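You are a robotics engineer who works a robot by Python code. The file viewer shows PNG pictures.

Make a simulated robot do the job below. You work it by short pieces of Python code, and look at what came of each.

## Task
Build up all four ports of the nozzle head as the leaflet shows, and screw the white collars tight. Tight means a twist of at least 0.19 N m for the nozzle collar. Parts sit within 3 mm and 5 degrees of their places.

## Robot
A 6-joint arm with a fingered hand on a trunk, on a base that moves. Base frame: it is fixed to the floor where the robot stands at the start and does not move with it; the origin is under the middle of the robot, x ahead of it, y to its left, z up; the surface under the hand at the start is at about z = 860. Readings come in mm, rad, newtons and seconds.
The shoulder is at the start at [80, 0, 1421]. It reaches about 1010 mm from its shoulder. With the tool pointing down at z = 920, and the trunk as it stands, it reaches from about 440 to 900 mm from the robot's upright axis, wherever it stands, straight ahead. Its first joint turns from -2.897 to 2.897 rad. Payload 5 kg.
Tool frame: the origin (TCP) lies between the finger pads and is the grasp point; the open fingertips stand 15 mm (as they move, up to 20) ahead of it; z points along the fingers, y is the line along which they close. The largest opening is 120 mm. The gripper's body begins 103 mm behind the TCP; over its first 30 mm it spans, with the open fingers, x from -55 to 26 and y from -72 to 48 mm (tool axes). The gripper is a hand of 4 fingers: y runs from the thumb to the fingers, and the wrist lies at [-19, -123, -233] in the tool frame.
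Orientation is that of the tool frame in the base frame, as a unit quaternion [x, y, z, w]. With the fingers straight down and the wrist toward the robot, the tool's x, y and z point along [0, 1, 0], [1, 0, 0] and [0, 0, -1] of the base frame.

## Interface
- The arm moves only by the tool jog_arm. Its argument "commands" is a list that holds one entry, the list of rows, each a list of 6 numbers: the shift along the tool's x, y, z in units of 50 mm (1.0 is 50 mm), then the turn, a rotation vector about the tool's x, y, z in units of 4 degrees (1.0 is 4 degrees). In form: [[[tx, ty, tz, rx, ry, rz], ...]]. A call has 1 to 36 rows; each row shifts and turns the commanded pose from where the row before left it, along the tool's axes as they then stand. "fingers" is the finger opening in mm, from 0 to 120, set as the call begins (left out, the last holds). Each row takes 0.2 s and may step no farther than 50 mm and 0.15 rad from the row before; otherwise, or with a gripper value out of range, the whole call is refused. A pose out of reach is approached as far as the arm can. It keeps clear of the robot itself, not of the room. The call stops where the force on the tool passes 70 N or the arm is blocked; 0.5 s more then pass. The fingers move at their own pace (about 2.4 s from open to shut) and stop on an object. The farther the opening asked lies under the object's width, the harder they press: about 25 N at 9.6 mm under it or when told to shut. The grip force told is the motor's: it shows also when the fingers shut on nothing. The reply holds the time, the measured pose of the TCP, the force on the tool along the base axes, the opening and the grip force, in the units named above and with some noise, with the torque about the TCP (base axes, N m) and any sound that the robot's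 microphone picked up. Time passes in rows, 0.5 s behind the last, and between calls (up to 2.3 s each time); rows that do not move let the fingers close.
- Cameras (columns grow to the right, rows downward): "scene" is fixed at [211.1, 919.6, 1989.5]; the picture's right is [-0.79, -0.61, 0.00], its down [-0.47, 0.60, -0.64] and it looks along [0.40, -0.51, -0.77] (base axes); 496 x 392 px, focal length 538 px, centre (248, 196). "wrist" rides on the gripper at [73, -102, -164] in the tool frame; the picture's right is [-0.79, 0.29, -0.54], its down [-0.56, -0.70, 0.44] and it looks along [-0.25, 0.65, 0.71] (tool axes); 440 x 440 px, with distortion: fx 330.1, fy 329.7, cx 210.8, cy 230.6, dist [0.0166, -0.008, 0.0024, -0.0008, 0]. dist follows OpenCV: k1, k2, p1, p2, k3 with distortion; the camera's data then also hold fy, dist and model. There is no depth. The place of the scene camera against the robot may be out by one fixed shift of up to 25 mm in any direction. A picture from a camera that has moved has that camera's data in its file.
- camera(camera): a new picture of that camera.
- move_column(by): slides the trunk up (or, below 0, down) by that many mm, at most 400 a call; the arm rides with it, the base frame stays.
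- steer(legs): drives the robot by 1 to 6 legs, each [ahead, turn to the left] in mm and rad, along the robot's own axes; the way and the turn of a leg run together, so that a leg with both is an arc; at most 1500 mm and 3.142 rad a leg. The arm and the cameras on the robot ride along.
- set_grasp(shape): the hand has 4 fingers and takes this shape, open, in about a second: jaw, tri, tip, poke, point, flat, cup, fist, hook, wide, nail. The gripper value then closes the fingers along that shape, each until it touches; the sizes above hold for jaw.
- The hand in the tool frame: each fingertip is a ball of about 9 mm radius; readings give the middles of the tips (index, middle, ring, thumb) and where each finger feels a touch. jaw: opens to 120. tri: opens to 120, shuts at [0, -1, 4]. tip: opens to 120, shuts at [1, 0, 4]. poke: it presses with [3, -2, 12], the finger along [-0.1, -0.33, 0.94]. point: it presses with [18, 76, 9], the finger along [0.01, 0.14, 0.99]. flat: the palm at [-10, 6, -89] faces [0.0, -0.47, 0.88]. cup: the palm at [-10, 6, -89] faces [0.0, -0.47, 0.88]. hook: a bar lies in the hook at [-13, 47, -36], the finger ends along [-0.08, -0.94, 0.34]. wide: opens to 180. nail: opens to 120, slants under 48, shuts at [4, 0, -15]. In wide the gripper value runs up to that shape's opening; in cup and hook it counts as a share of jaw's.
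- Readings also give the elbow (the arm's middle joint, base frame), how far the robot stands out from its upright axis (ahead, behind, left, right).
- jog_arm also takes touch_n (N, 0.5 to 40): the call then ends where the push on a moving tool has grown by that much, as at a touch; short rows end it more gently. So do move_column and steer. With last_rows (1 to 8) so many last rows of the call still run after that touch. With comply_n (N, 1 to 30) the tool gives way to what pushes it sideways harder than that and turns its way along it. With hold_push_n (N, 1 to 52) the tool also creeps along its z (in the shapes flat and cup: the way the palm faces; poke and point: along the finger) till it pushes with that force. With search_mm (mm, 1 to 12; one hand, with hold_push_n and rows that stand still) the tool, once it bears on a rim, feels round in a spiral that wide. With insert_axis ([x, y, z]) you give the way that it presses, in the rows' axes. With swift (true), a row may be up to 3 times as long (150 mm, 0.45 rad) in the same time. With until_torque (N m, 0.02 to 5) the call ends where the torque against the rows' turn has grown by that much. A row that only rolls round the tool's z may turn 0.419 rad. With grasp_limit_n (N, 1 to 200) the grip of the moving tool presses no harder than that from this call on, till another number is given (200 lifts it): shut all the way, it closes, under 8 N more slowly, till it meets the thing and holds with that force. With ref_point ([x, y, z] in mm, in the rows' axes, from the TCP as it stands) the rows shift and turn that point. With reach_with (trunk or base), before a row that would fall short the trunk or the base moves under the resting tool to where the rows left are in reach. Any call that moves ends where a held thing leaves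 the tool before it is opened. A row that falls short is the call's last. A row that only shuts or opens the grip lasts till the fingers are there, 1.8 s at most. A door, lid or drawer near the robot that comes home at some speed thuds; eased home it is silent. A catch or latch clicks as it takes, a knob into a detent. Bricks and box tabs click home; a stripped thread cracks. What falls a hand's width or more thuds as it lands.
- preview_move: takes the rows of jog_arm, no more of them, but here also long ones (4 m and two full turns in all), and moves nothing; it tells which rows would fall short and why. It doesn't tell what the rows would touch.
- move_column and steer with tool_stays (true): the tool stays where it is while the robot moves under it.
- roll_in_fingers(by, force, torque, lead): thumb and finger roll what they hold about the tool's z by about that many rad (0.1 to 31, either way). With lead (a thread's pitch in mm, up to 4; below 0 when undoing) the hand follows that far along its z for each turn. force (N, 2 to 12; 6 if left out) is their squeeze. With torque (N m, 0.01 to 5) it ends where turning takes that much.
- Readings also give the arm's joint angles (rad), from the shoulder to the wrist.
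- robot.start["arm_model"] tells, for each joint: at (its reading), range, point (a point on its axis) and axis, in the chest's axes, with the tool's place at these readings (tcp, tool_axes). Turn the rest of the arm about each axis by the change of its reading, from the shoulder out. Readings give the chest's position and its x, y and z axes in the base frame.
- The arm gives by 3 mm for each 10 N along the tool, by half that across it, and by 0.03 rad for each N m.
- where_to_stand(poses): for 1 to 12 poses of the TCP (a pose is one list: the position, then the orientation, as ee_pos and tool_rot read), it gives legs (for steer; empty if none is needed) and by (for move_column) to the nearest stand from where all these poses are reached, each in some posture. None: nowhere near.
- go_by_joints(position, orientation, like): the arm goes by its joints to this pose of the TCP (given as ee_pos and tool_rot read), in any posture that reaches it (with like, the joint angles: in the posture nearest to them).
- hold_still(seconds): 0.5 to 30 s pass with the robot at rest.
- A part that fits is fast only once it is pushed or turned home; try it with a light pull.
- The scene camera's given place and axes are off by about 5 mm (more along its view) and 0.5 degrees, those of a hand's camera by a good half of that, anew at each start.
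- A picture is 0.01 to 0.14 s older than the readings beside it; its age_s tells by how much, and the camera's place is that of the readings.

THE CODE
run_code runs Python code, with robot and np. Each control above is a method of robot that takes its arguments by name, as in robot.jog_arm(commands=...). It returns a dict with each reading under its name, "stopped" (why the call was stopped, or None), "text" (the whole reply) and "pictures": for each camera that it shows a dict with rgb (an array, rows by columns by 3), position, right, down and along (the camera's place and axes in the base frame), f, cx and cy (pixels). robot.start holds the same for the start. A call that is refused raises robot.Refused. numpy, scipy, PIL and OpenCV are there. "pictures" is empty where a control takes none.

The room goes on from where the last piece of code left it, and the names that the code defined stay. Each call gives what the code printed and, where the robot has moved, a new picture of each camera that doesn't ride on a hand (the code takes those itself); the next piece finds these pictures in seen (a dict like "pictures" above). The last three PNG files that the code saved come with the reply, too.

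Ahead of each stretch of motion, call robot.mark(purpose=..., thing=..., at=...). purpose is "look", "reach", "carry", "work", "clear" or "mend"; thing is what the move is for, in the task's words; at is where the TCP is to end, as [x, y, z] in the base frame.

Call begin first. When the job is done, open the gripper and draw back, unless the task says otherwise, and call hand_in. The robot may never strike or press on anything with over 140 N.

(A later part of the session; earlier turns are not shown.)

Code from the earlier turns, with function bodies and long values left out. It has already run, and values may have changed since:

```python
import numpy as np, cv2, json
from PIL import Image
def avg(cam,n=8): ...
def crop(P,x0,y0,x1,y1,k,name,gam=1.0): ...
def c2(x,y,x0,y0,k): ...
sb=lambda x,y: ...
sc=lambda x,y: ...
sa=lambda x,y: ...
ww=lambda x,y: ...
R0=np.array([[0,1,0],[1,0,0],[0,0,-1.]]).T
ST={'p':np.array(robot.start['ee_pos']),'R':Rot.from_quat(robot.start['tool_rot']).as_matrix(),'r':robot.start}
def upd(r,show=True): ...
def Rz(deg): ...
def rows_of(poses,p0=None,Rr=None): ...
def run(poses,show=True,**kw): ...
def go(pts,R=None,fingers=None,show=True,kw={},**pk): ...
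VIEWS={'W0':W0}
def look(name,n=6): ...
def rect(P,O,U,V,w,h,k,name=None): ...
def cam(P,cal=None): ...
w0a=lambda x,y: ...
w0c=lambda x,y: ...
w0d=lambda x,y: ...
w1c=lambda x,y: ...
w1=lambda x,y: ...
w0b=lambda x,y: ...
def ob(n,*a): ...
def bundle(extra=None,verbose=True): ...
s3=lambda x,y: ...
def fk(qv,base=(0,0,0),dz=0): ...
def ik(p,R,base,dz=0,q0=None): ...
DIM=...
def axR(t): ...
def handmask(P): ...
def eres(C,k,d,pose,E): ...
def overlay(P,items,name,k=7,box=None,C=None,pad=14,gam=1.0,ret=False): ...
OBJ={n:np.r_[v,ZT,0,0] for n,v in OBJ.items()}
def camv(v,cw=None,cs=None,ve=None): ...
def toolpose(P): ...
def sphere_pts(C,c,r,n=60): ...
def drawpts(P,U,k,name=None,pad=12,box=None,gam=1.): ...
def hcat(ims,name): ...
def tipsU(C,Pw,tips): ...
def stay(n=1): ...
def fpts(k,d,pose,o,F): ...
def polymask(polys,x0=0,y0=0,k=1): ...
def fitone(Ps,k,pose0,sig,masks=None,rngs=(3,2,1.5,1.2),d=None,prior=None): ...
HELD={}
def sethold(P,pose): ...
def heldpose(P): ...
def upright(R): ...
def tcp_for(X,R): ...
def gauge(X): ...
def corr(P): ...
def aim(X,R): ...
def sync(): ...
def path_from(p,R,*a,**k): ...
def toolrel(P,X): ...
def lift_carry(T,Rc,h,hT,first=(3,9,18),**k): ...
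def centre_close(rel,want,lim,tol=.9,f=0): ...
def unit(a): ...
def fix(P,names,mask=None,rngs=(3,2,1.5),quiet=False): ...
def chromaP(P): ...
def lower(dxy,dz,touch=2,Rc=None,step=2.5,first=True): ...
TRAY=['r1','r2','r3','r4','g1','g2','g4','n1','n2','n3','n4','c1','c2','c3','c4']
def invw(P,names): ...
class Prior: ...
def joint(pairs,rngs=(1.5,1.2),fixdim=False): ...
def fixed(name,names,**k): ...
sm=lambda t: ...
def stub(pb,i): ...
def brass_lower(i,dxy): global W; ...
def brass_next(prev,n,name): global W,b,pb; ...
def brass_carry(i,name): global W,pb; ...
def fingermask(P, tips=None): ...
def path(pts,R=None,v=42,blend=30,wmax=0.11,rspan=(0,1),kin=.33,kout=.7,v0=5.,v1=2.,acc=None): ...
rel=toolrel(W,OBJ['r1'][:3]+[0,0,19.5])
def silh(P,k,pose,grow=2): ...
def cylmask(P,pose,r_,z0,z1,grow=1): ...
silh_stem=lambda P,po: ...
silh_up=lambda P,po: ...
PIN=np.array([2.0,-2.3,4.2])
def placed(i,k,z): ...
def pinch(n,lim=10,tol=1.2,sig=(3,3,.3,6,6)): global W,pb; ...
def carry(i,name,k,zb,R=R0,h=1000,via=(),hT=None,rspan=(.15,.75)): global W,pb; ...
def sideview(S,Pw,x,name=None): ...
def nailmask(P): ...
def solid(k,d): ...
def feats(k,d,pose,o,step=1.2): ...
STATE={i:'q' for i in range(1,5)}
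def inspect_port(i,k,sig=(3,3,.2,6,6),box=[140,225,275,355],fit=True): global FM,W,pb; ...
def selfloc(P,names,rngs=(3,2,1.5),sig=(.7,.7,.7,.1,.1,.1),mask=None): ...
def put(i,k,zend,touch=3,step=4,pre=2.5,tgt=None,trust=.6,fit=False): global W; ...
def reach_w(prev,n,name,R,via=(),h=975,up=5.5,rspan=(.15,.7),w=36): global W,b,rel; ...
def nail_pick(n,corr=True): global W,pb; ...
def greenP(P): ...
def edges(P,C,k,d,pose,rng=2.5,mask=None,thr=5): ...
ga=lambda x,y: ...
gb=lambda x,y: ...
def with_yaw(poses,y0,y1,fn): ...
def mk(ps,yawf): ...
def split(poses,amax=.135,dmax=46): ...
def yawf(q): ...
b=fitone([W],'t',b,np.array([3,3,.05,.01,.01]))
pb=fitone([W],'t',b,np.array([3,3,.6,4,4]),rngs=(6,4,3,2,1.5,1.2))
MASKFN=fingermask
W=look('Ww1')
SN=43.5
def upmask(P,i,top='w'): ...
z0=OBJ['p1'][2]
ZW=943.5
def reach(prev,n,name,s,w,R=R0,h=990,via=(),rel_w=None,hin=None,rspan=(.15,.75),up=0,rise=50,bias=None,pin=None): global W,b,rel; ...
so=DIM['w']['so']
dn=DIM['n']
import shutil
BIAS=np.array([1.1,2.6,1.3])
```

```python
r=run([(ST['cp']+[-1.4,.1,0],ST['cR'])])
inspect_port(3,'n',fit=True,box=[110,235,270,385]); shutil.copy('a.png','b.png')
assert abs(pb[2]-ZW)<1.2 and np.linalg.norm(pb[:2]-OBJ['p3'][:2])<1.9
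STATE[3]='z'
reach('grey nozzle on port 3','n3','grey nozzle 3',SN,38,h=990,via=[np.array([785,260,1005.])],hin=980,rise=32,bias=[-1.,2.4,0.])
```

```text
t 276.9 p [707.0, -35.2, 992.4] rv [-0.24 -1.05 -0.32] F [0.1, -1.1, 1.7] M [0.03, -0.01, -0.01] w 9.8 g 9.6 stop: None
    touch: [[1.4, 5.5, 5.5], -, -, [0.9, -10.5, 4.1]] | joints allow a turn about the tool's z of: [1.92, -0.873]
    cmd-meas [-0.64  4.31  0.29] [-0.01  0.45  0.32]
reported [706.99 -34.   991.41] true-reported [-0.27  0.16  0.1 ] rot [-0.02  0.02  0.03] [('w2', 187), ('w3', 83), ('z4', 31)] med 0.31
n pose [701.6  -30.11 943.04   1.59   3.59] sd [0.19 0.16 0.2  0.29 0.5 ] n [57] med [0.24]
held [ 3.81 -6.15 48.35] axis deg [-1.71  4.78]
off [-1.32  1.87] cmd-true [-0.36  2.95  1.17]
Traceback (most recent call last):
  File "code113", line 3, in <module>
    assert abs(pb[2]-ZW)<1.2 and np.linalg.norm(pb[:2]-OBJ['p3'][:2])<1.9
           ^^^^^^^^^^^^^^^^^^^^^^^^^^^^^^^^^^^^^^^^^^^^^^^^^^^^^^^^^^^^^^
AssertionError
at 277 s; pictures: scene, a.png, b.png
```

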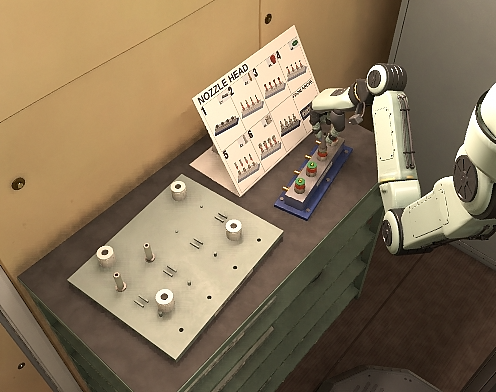

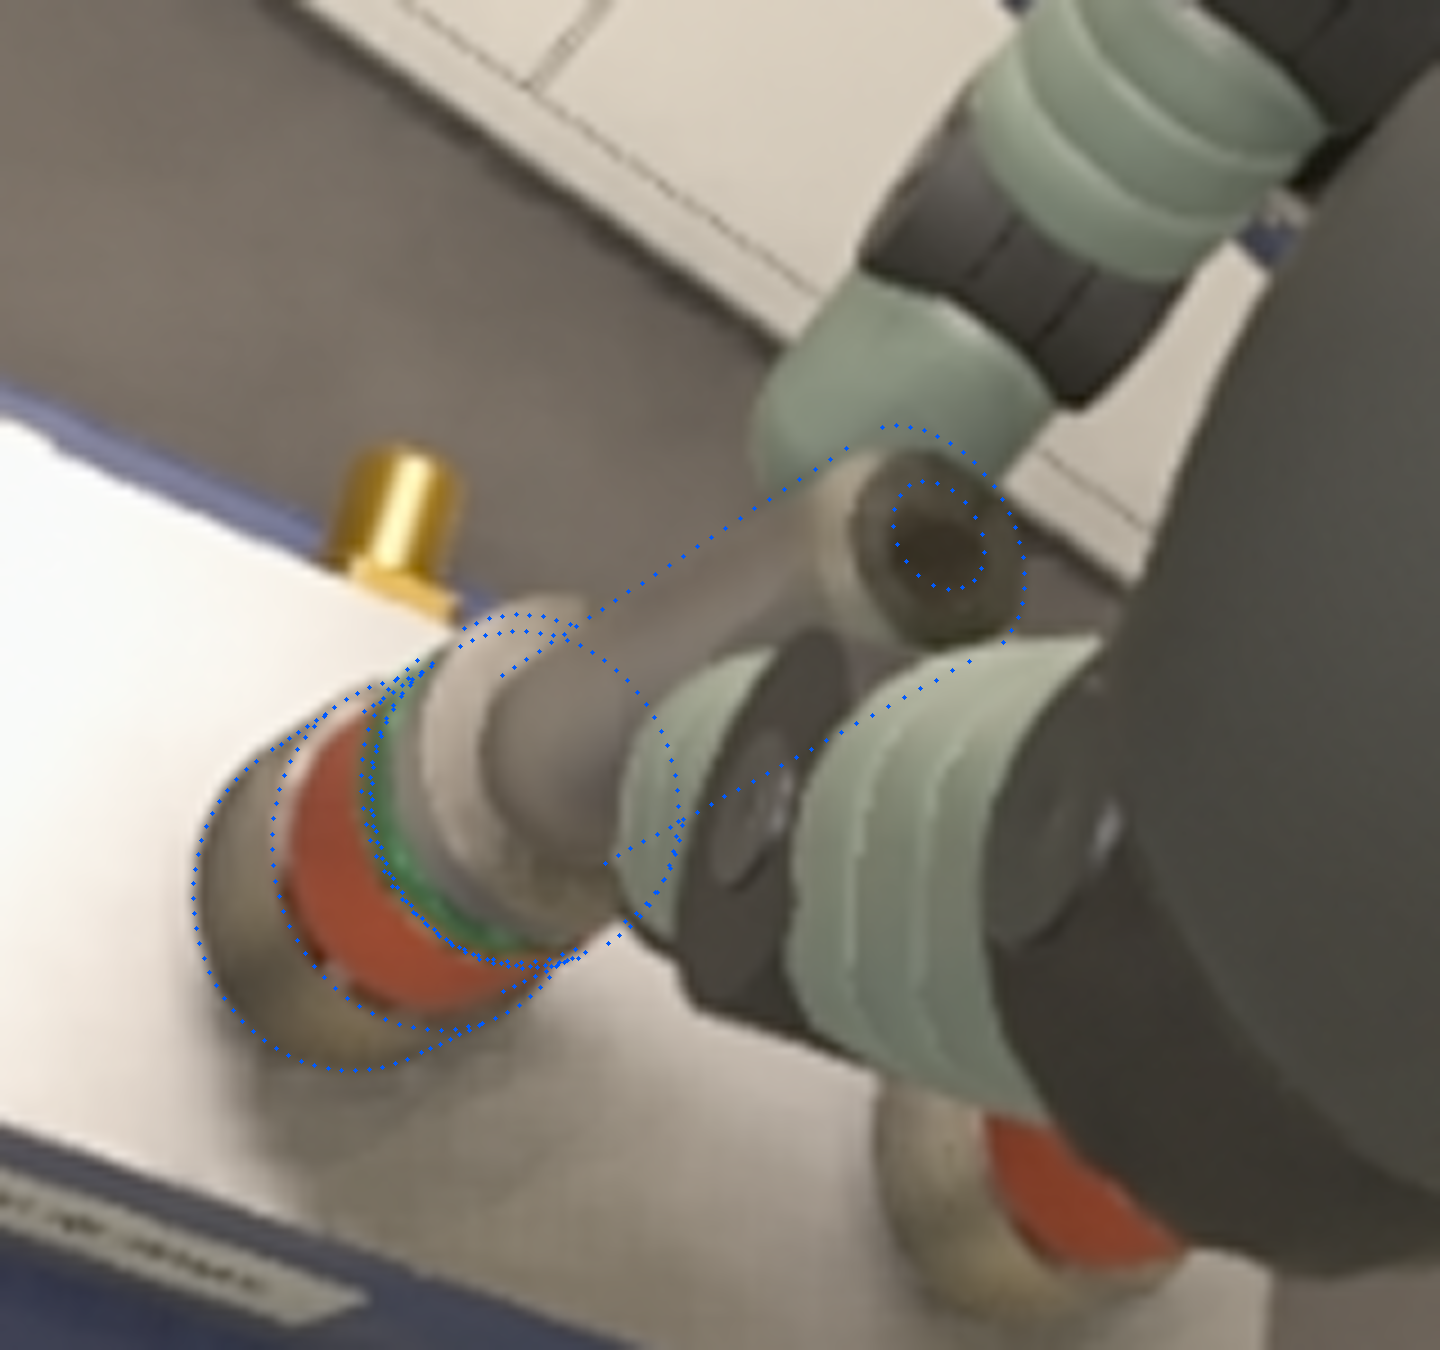

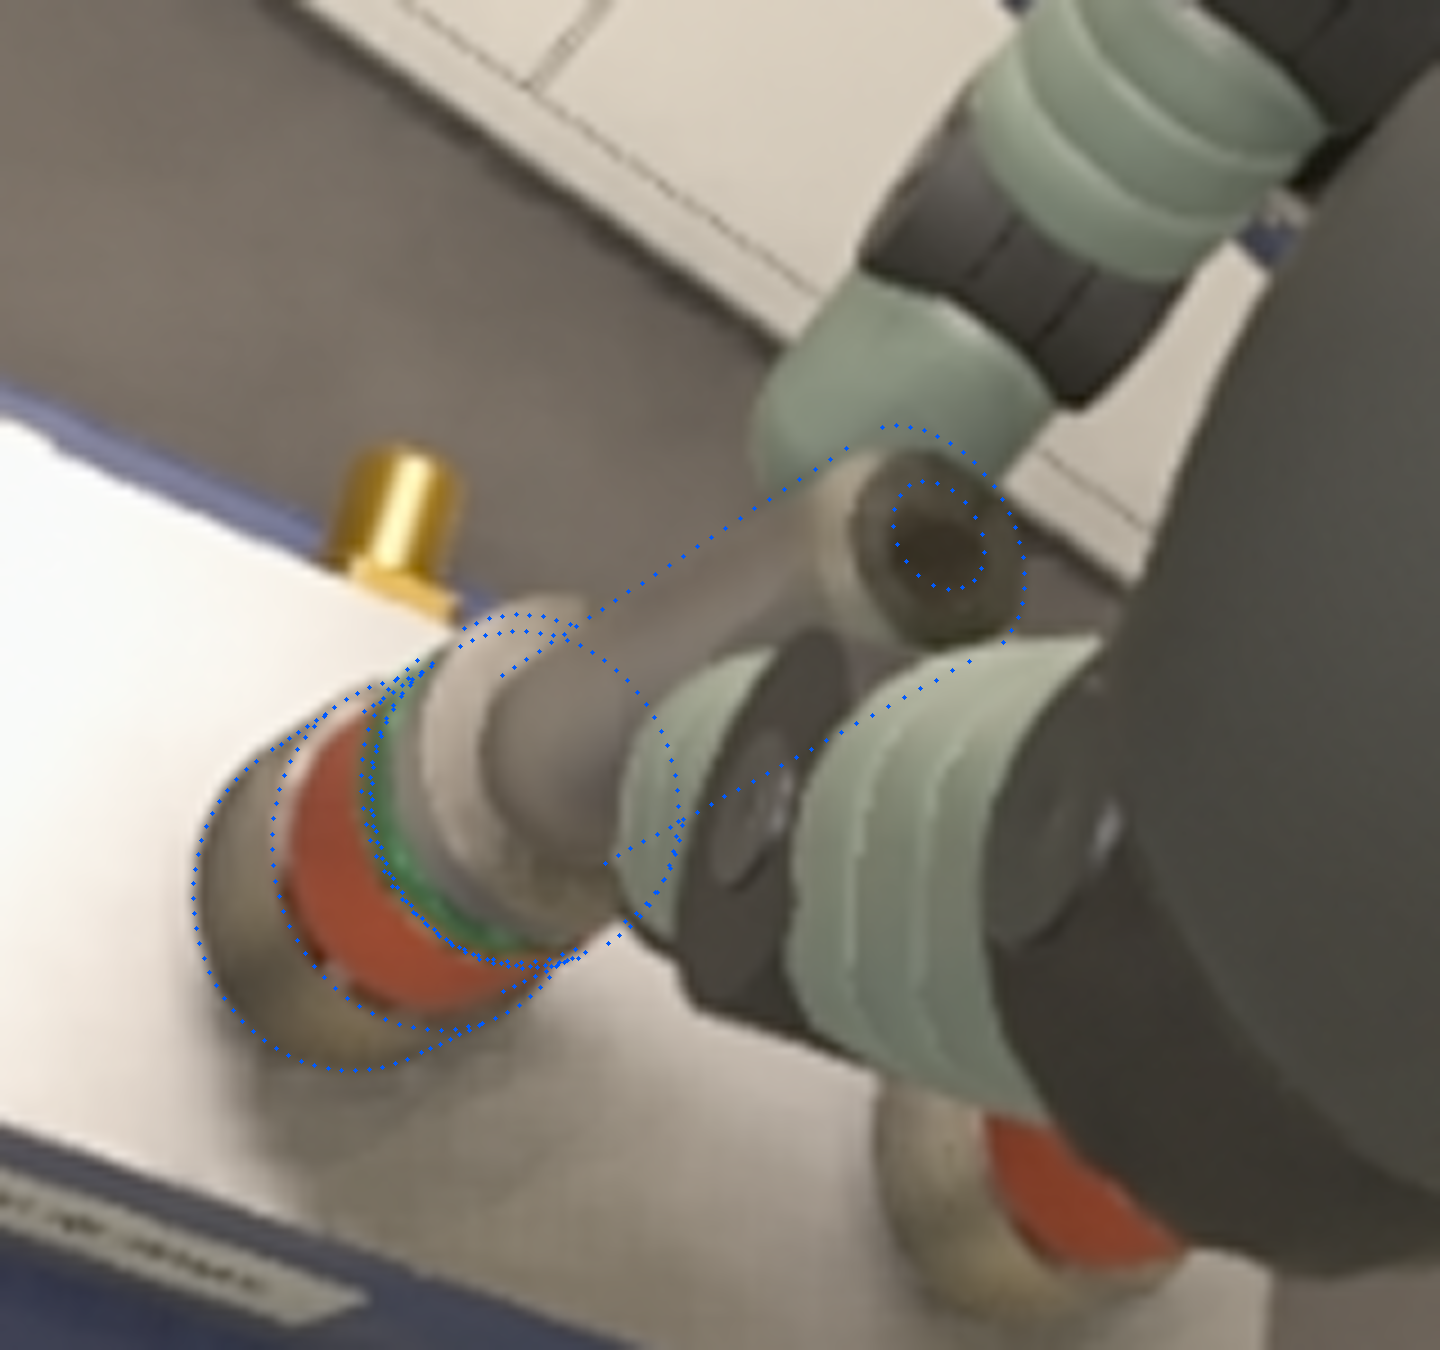

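```python
STATE[3]='z'
reach('grey nozzle on port 3','n3','grey nozzle 3',SN,38,h=990,via=[np.array([785,260,1005.])],hin=980,rise=32,bias=[-1.,2.4,0.])
```

```text
t 278.6 p [704.6, -34.5, 991.9] rv [-0.08 -0.89 -0.32] F [0.8, 0.3, -1.0] M [0.01, -0.01, 0.01] w 39.7 g 0.1 stop: None
    mean force: [0.16, 0.0, 0.94] | joints allow a turn about the tool's z of: [1.92, -0.873]
    cmd-meas [1.76 3.61 0.79] [-0.17  0.28  0.32]
t 283.3 p [866.6, 481.7, 924.3] rv [ 0.   -0.49  0.  ] F [-0.1, -0.4, -0.8] M [0.01, -0.01, 0.01] w 39.7 g 0.1 stop: None
    joints allow a turn about the tool's z of: [1.745, -2.094]
    cmd-meas [-1.77  2.94  1.59] [0.   0.49 0.  ]
reported [866.25 482.89 924.37] true-reported [-0.26 -0.39  0.43] rot [-0.04  0.03 -0.04] [('n4', 139), ('c3', 103), ('c4', 220), ('n3', 98)] med 0.2
n pose [863.33 484.41 878.19  -0.    -0.  ] sd [0.1  0.09 0.05 0.01 0.01] n [96] med [0.11]
cmd-true [-1.15  2.15  1.08] in tool [ 1.92 -2.68  3.08]
at 283 s; pictures: scene, a.png
```

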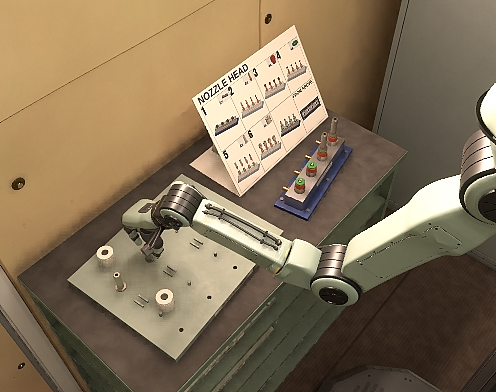

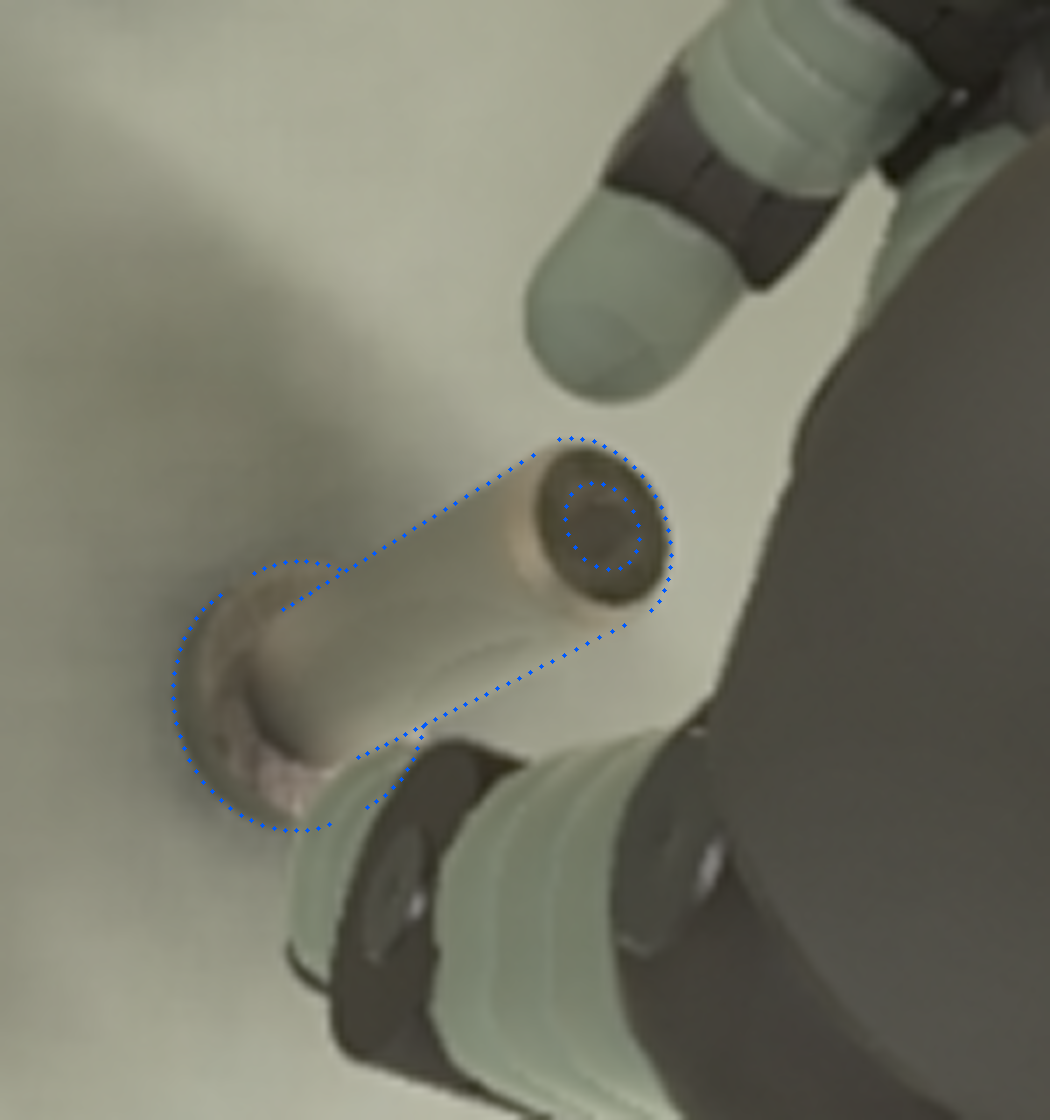

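```python
pinch('n3'); shutil.copy('a.png','b.png')
BIAS=np.array([.8,2.7,1.2])
carry(2,'grey nozzle 3','n',ZW+8.5,h=993,via=[np.array([785,260,1010.])],hT=1022)
overlay(W,[('n',pb),('w',OBJ['w2'])],'a.png',8,[110,235,270,385],gam=.7)
```

```text
t 285.2 p [866.7, 481.7, 924.3] rv [ 0.   -0.49  0.  ] F [-0.1, 1.4, -0.7] M [0.0, 0.01, 0.0] w 12.0 g 10.5 stop: None
    mean force: [-0.03, 0.26, 0.14] | touch: [[1.3, 6.5, 5.8], -, -, [-0.2, -8.7, 2.8]] | joints allow a turn about the tool's z of: [1.745, -2.094]
    cmd-meas [-1.87  2.94  1.59] [0.   0.49 0.  ]
reported [866.21 482.91 924.4 ] true-reported [-0.22 -0.43  0.35] rot [-0.05  0.02 -0.05] [('n4', 138), ('c3', 103), ('c4', 220)] med 0.19
n pose [862.96 483.91 878.19  -0.12   1.34] sd [0.19 0.16 0.3  0.31 0.49] n [61] med [0.18]
held [ 1.6  -3.51 46.52] axis deg [-0.09  1.93]
t 289.9 p [695.8, 33.2, 998.3] rv [-0.08 -2.03 -0.49] F [0.2, -0.1, -1.0] M [-0.02, 0.01, -0.01] w 11.9 g 10.5 stop: None
    touch: [[-0.2, 7.6, 5.1], -, -, [-0.2, -9.5, 2.8]] | joints allow a turn about the tool's z of: [1.745, -0.698]
    cmd-meas [0.72 3.31 1.51] [-0.02  0.1   0.49]
reported [696.58  34.7  997.93] true-reported [ 0.15 -0.65  0.29] rot [-0.05 -0.04  0.01] [('w1', 169), ('w2', 150), ('z3', 48), ('c3', 199)] med 0.25
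n pose [694.64  35.26 951.6    0.21   0.2 ] sd [0.16 0.16 0.2  0.32 0.31] n [65] med [0.12]
held [ 1.34 -3.81 46.5 ] axis deg [-0.38  2.3 ]
off [ 0.86 -0.07] cmd-true [-0.22  2.45  1.6 ]
at 290 s; pictures: scene, b.png, a.png
```

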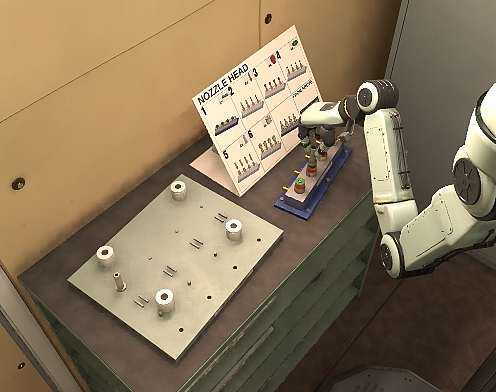

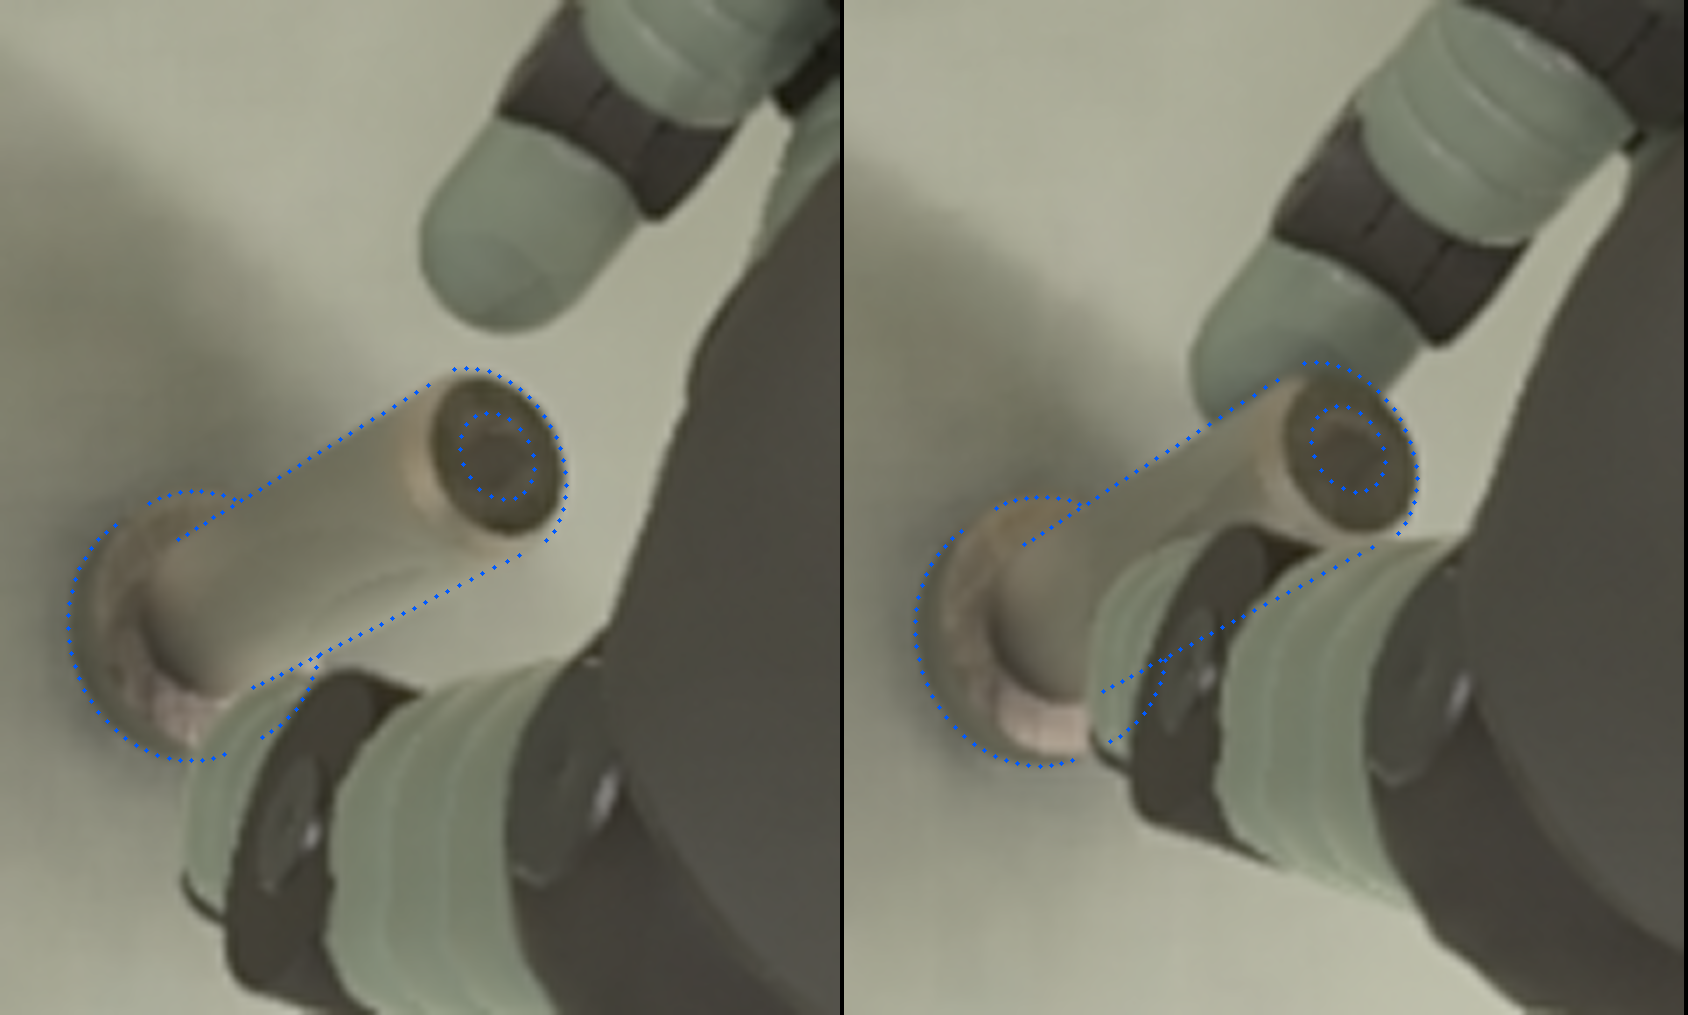

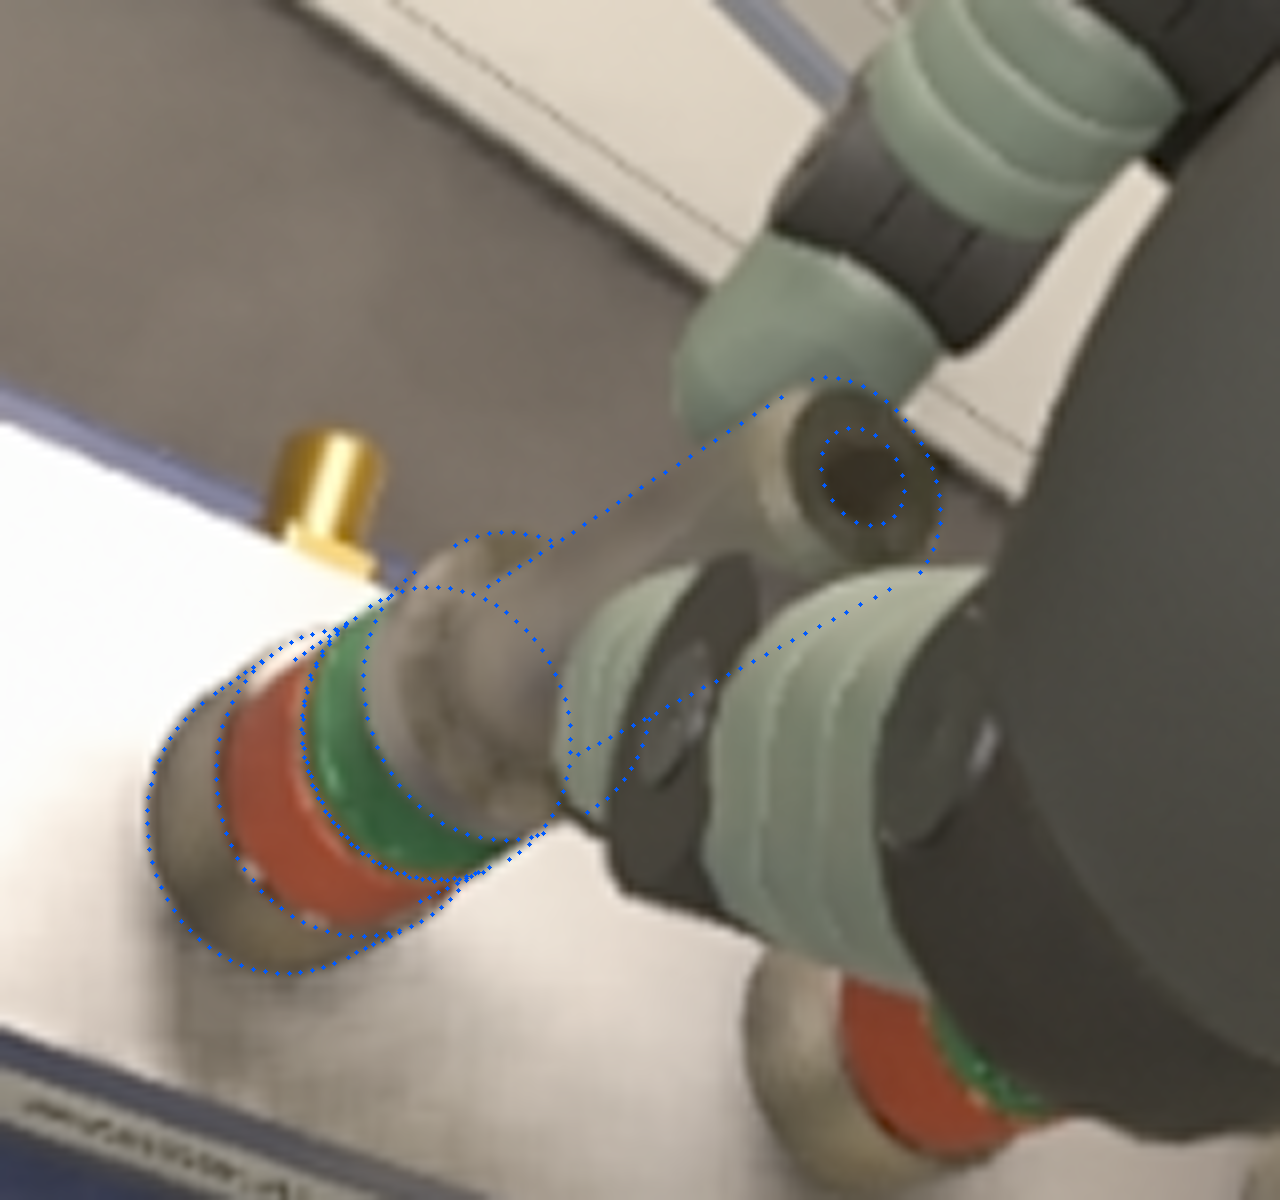

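```python
BIAS=np.array([.1,2.6,1.4])
r=put(2,'n',ZW-.5,touch=3.2,pre=2,step=2.5)
overlay(W,[('n',pb),('w',OBJ['w2'])],'a.png',8,[110,235,270,385],gam=.7)
```

```text
dxy [-0.67  0.16]
t 291.7 p [695.3, 34.2, 991.2] rv [-0.24 -2.03 -0.49] F [-1.1, -0.1, 1.3] M [-0.01, 0.0, 0.02] w 11.1 g 10.5 stop: None
    touch: [[1.1, 7.3, 4.9], -, -, [0.2, -8.7, 4.7]] | joints allow a turn about the tool's z of: [1.745, -0.698]
    cmd-meas [ 0.55  2.47 -0.11] [0.14 0.1  0.49]
reported [694.84  33.55 990.64] true-reported [0.6  0.62 0.23] rot [ 0.03 -0.08  0.06] [('w1', 184), ('w2', 87), ('z3', 31), ('c3', 169)] med 0.3
[693.39  35.31 944.26   0.12   0.16]
off [-0.39 -0.03] cmd-true [0.4  2.49 0.22]
at 292 s; pictures: scene, a.png
```

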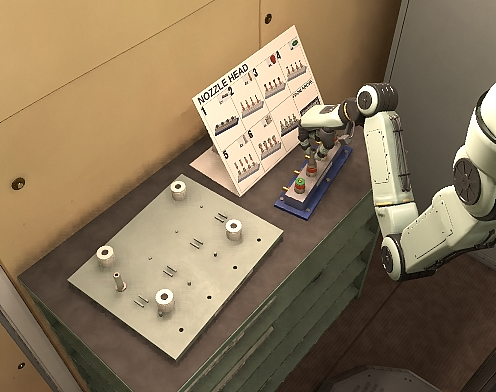

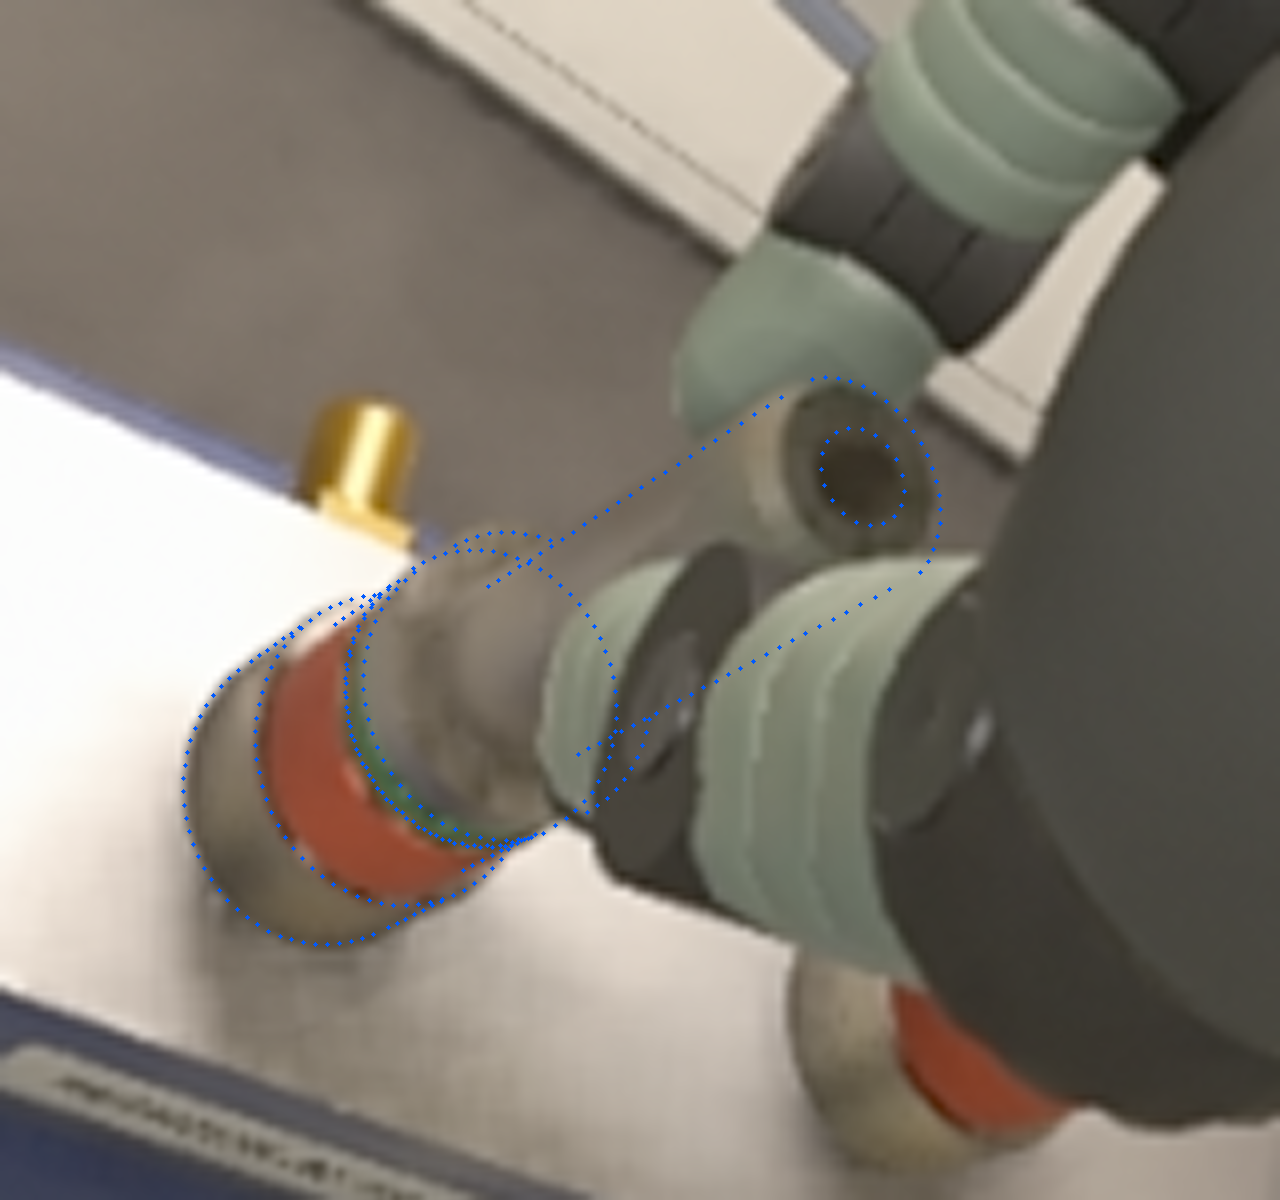

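```python
STATE[2]='z'
reach('grey nozzle on port 2','n4','grey nozzle 4',SN,38,h=990,via=[np.array([770,290,1005.])],hin=980,rise=32,bias=[-1.1,2.2,.7])
```

```text
t 293.5 p [695.3, 34.2, 988.6] rv [-0.24 -2.03 -0.49] F [0.9, 0.8, 0.4] M [0.0, 0.0, 0.0] w 38.2 g 0.1 stop: None
    mean force: [0.09, 0.05, 0.5] | joints allow a turn about the tool's z of: [1.745, -0.698]
    cmd-meas [0.55 2.47 2.49] [0.14 0.1  0.49]
t 298.5 p [861.3, 581.4, 925.1] rv [ 0.   -0.16 -0.49] F [0.6, 0.2, -0.6] M [0.0, 0.03, -0.01] w 38.2 g 0.1 stop: None
    joints allow a turn about the tool's z of: [1.222, -1.92]
    cmd-meas [-0.26  2.9   1.49] [-0.    0.16  0.49]
reported [861.62 580.61 925.6 ] true-reported [0.63 0.89 0.16] rot [ 0.04 -0.04  0.04] [('n4', 108)] med 0.25
n pose [859.76 584.   878.19  -0.    -0.  ] sd [0.1  0.08 0.05 0.01 0.01] n [98] med [0.17]
cmd-true [-1.22  2.79  0.82] in tool [ 2.49 -2.53  4.06]
at 299 s; pictures: scene, a.png
```

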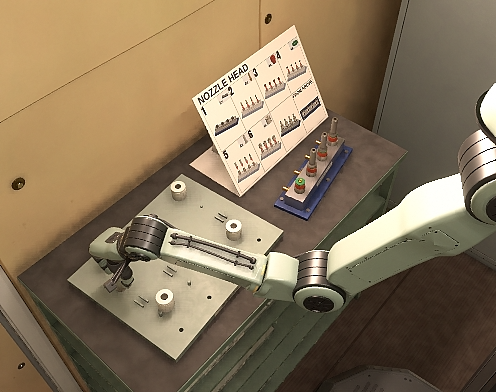

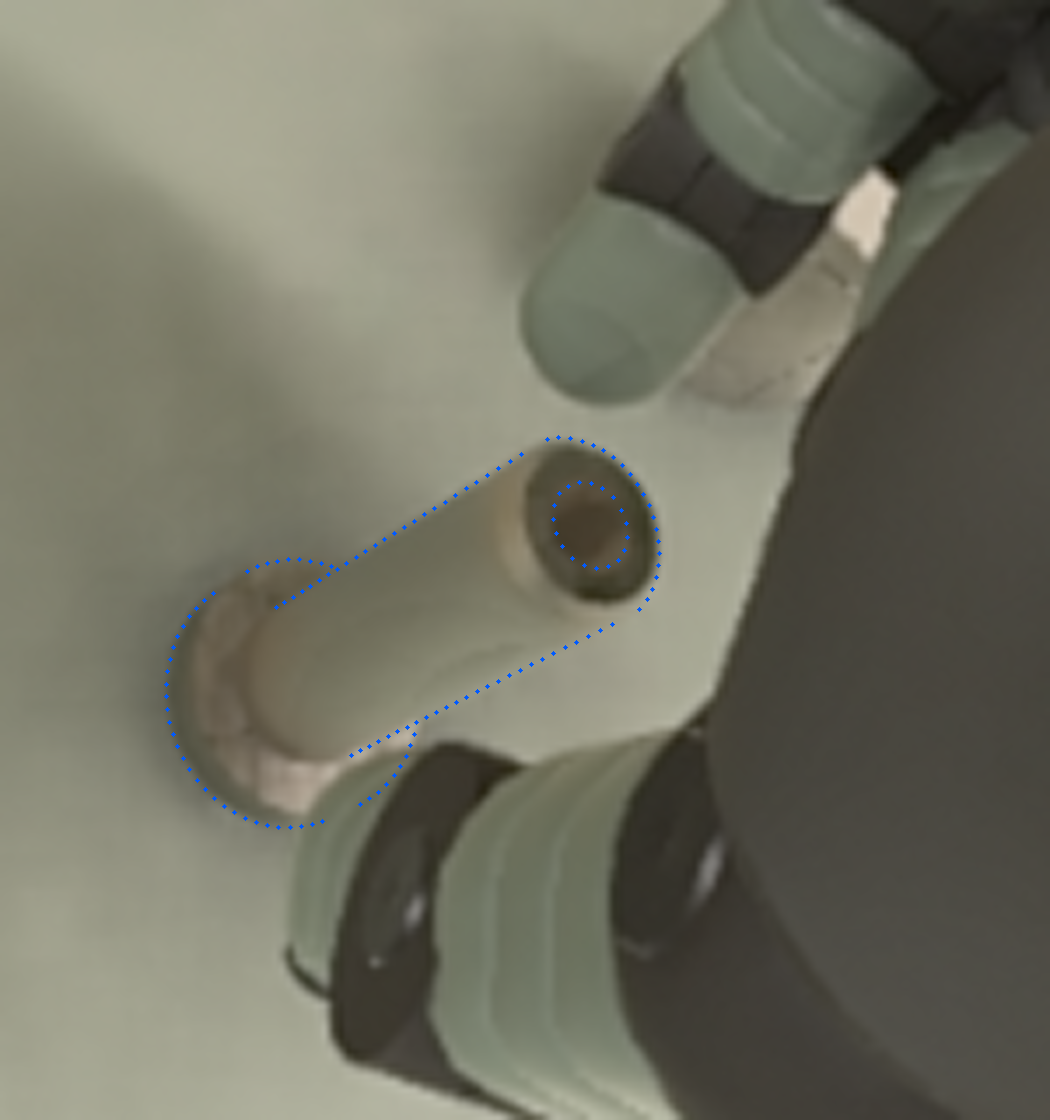

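```python
pinch('n4'); shutil.copy('a.png','b.png')
BIAS=np.array([.4,2.5,1.3])
carry(1,'grey nozzle 4','n',ZW+8.5,h=993,hT=1022)
overlay(W,[('n',pb),('w',OBJ['w1'])],'a.png',8,[110,235,270,385],gam=.7)
```

```text
t 300.4 p [861.2, 581.3, 925.0] rv [ 0.   -0.16 -0.49] F [-0.4, -0.7, 0.1] M [0.0, -0.01, 0.03] w 11.8 g 9.9 stop: None
    mean force: [0.04, -0.12, 0.09] | touch: [[0.8, 7.9, 5.0], -, -, [0.1, -8.3, 2.6]] | joints allow a turn about the tool's z of: [1.222, -1.92]
    cmd-meas [-0.16  3.    1.59] [-0.    0.16  0.49]
Traceback (most recent call last):
  File "code58", line 25, in pinch
    W=look('Wh'+n); W['mask']=fingermask(W); fix(W,invw(W,TRAY))
                                             ~~~^^^^^^^^^^^^^^^^
  File "code33", line 5, in fix
    e=selfloc(P,names,rngs,(.7,.7,.7,.1,.1,.1),mask); Q=cam(P,{'w':e})
  File "code71", line 9, in selfloc
    w=1/np.sqrt(1+(res(e)/(rng*.3))**2)
                   ~~~^^^
  File "code71", line 7, in res
    C=cam(P,{'w':CAL['w']+x}); return np.concatenate([eres(C,n[0].lower(),DIM[n[0].lower()],OBJ[n],E) for n,E in Es])
                                      ~~~~~~~~~~~~~~^^^^^^^^^^^^^^^^^^^^^^^^^^^^^^^^^^^^^^^^^^^^^^^^^^^^^^^^^^^^^^^^^
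ValueError: need at least one array to concatenate
at 300 s; pictures: scene
```

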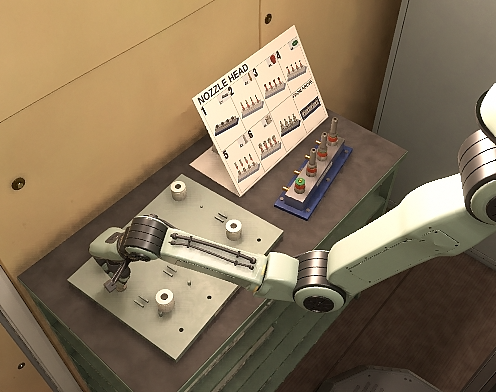

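```python
Wp=VIEWS['Wgn4']
for k in ('position','right','down','along'): W[k]=Wp[k].copy()
pb=fitone([W],'n',b,np.array((3,3,.3,6,6)),rngs=(4,3,2,1.5,1.2)); sethold(W,pb)
overlay(W,[('n',pb)],'b.png',7,[145,230,265,375],gam=.7)
assert np.abs(np.degrees(HELD['a'][:2])).max()<3.5
BIAS=np.array([.4,2.5,1.3])
carry(1,'grey nozzle 4','n',ZW+8.5,h=993,hT=1022)
overlay(W,[('n',pb),('w',OBJ['w1'])],'a.png',8,[110,235,270,385],gam=.7)
```

```text
n pose [859.82 583.64 878.21   0.06   1.3 ] sd [0.19 0.17 0.3  0.34 0.39] n [63] med [0.17]
held [ 2.15 -2.71 47.54] axis deg [-0.08  1.62]
t 305.0 p [685.0, 100.5, 1000.1] rv [-0.08 -1.7  -0.16] F [-0.7, 0.5, -1.5] M [0.01, -0.03, 0.01] w 10.7 g 9.8 stop: None
    touch: [[1.4, 8.3, 4.8], -, -, [-0.1, -7.9, 3.8]] | joints allow a turn about the tool's z of: [1.396, -0.698]
    cmd-meas [1.42 2.57 0.8 ] [0.   0.08 0.16]
reported [685.89 101.6  998.58] true-reported [-0.1  -0.19  0.52] rot [-0.   -0.05  0.01] [('w1', 134), ('z2', 43), ('c3', 228)] med 0.2
n pose [683.94 103.33 951.5   -0.12   0.21] sd [0.17 0.16 0.2  0.3  0.31] n [62] med [0.1]
held [ 2.03 -3.33 47.52] axis deg [-0.01  1.99]
off [-0.71  0.68] cmd-true [0.62 1.67 1.8 ]
at 305 s; pictures: scene, b.png, a.png
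```

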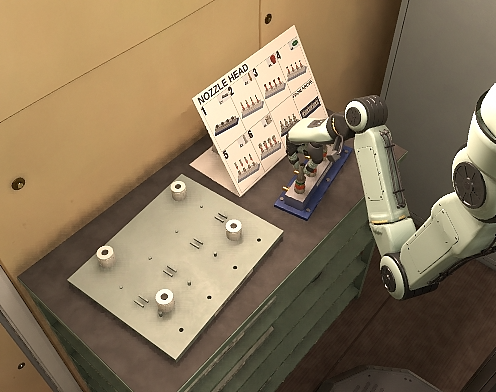

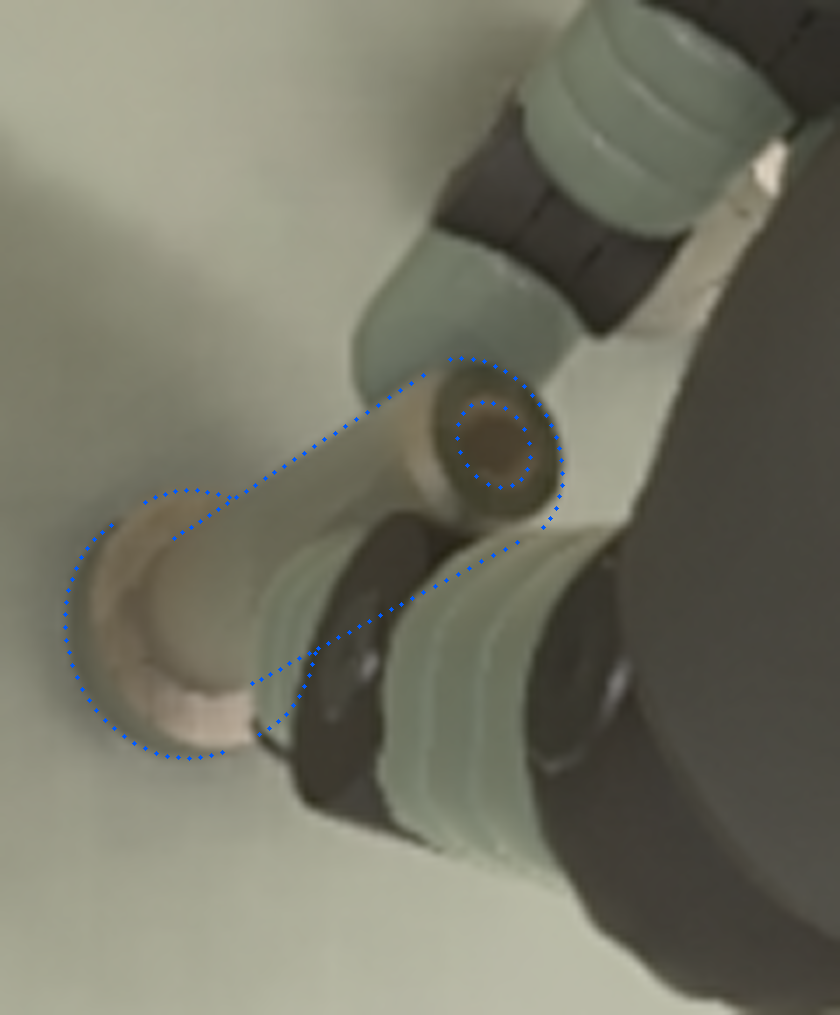

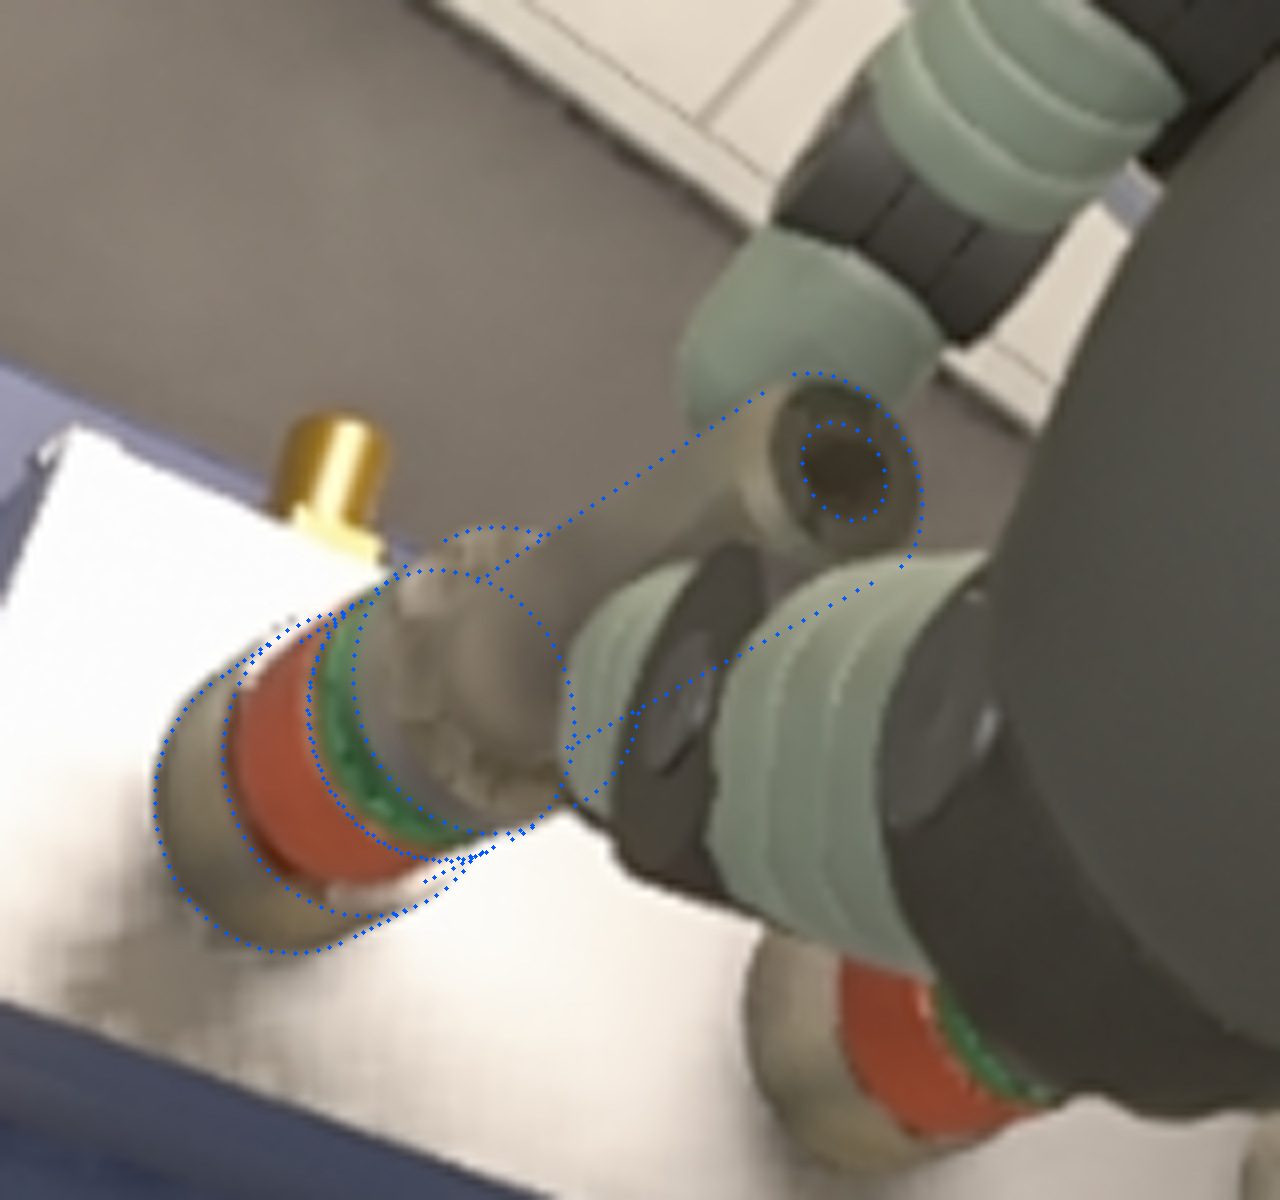

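```python
BIAS=np.array([.5,2.1,1.4])
r=put(1,'n',ZW-.5,touch=3.2,pre=2,step=2.5,tgt=OBJ['p1'][:2]+[.4,-.3])
overlay(W,[('n',pb),('w',OBJ['w1'])],'a.png',8,[110,235,270,385],gam=.7)
S=avg('scene',10); crop(S,[275,105,365,225],10,'s.png') if False else Image.fromarray(np.clip(cv2.resize(S['rgb'][105:225,265:365],None,fx=10,fy=10,interpolation=cv2.INTER_CUBIC),0,255).astype(np.uint8)).save('s.png')
```

```text
dxy [ 1.04 -0.72]
t 307.3 p [686.6, 100.4, 990.9] rv [-0.08 -1.7  -0.16] F [0.5, 0.5, -0.2] M [-0.03, 0.02, -0.02] w 9.9 g 10.4 stop: stopped in row 7: the force on the tool changed by as much as was asked; the commanded pose now lies on the row's line, as far along as the tool got
    touch: [[1.3, 7.6, 5.4], -, -, [0.8, -8.1, 3.7]] | joints allow a turn about the tool's z of: [1.571, -0.698] | stopped in row 7: the force on the tool changed by as much as was asked; the commanded pose now lies on the row's line, as far along as the tool got
    cmd-meas [0.85 1.95 1.27] [0.   0.08 0.16]
reported [686.01 100.51 993.14] true-reported [ 0.85  0.23 -0.61] rot [-0.02  0.03  0.05] [('w1', 90), ('z2', 32), ('c3', 228)] med 0.21
[684.99 102.57 944.92  -0.24   0.23]
off [ 0.34 -0.08] cmd-true [ 0.59  1.61 -1.63]
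at 307 s; pictures: scene, a.png, s.png
```

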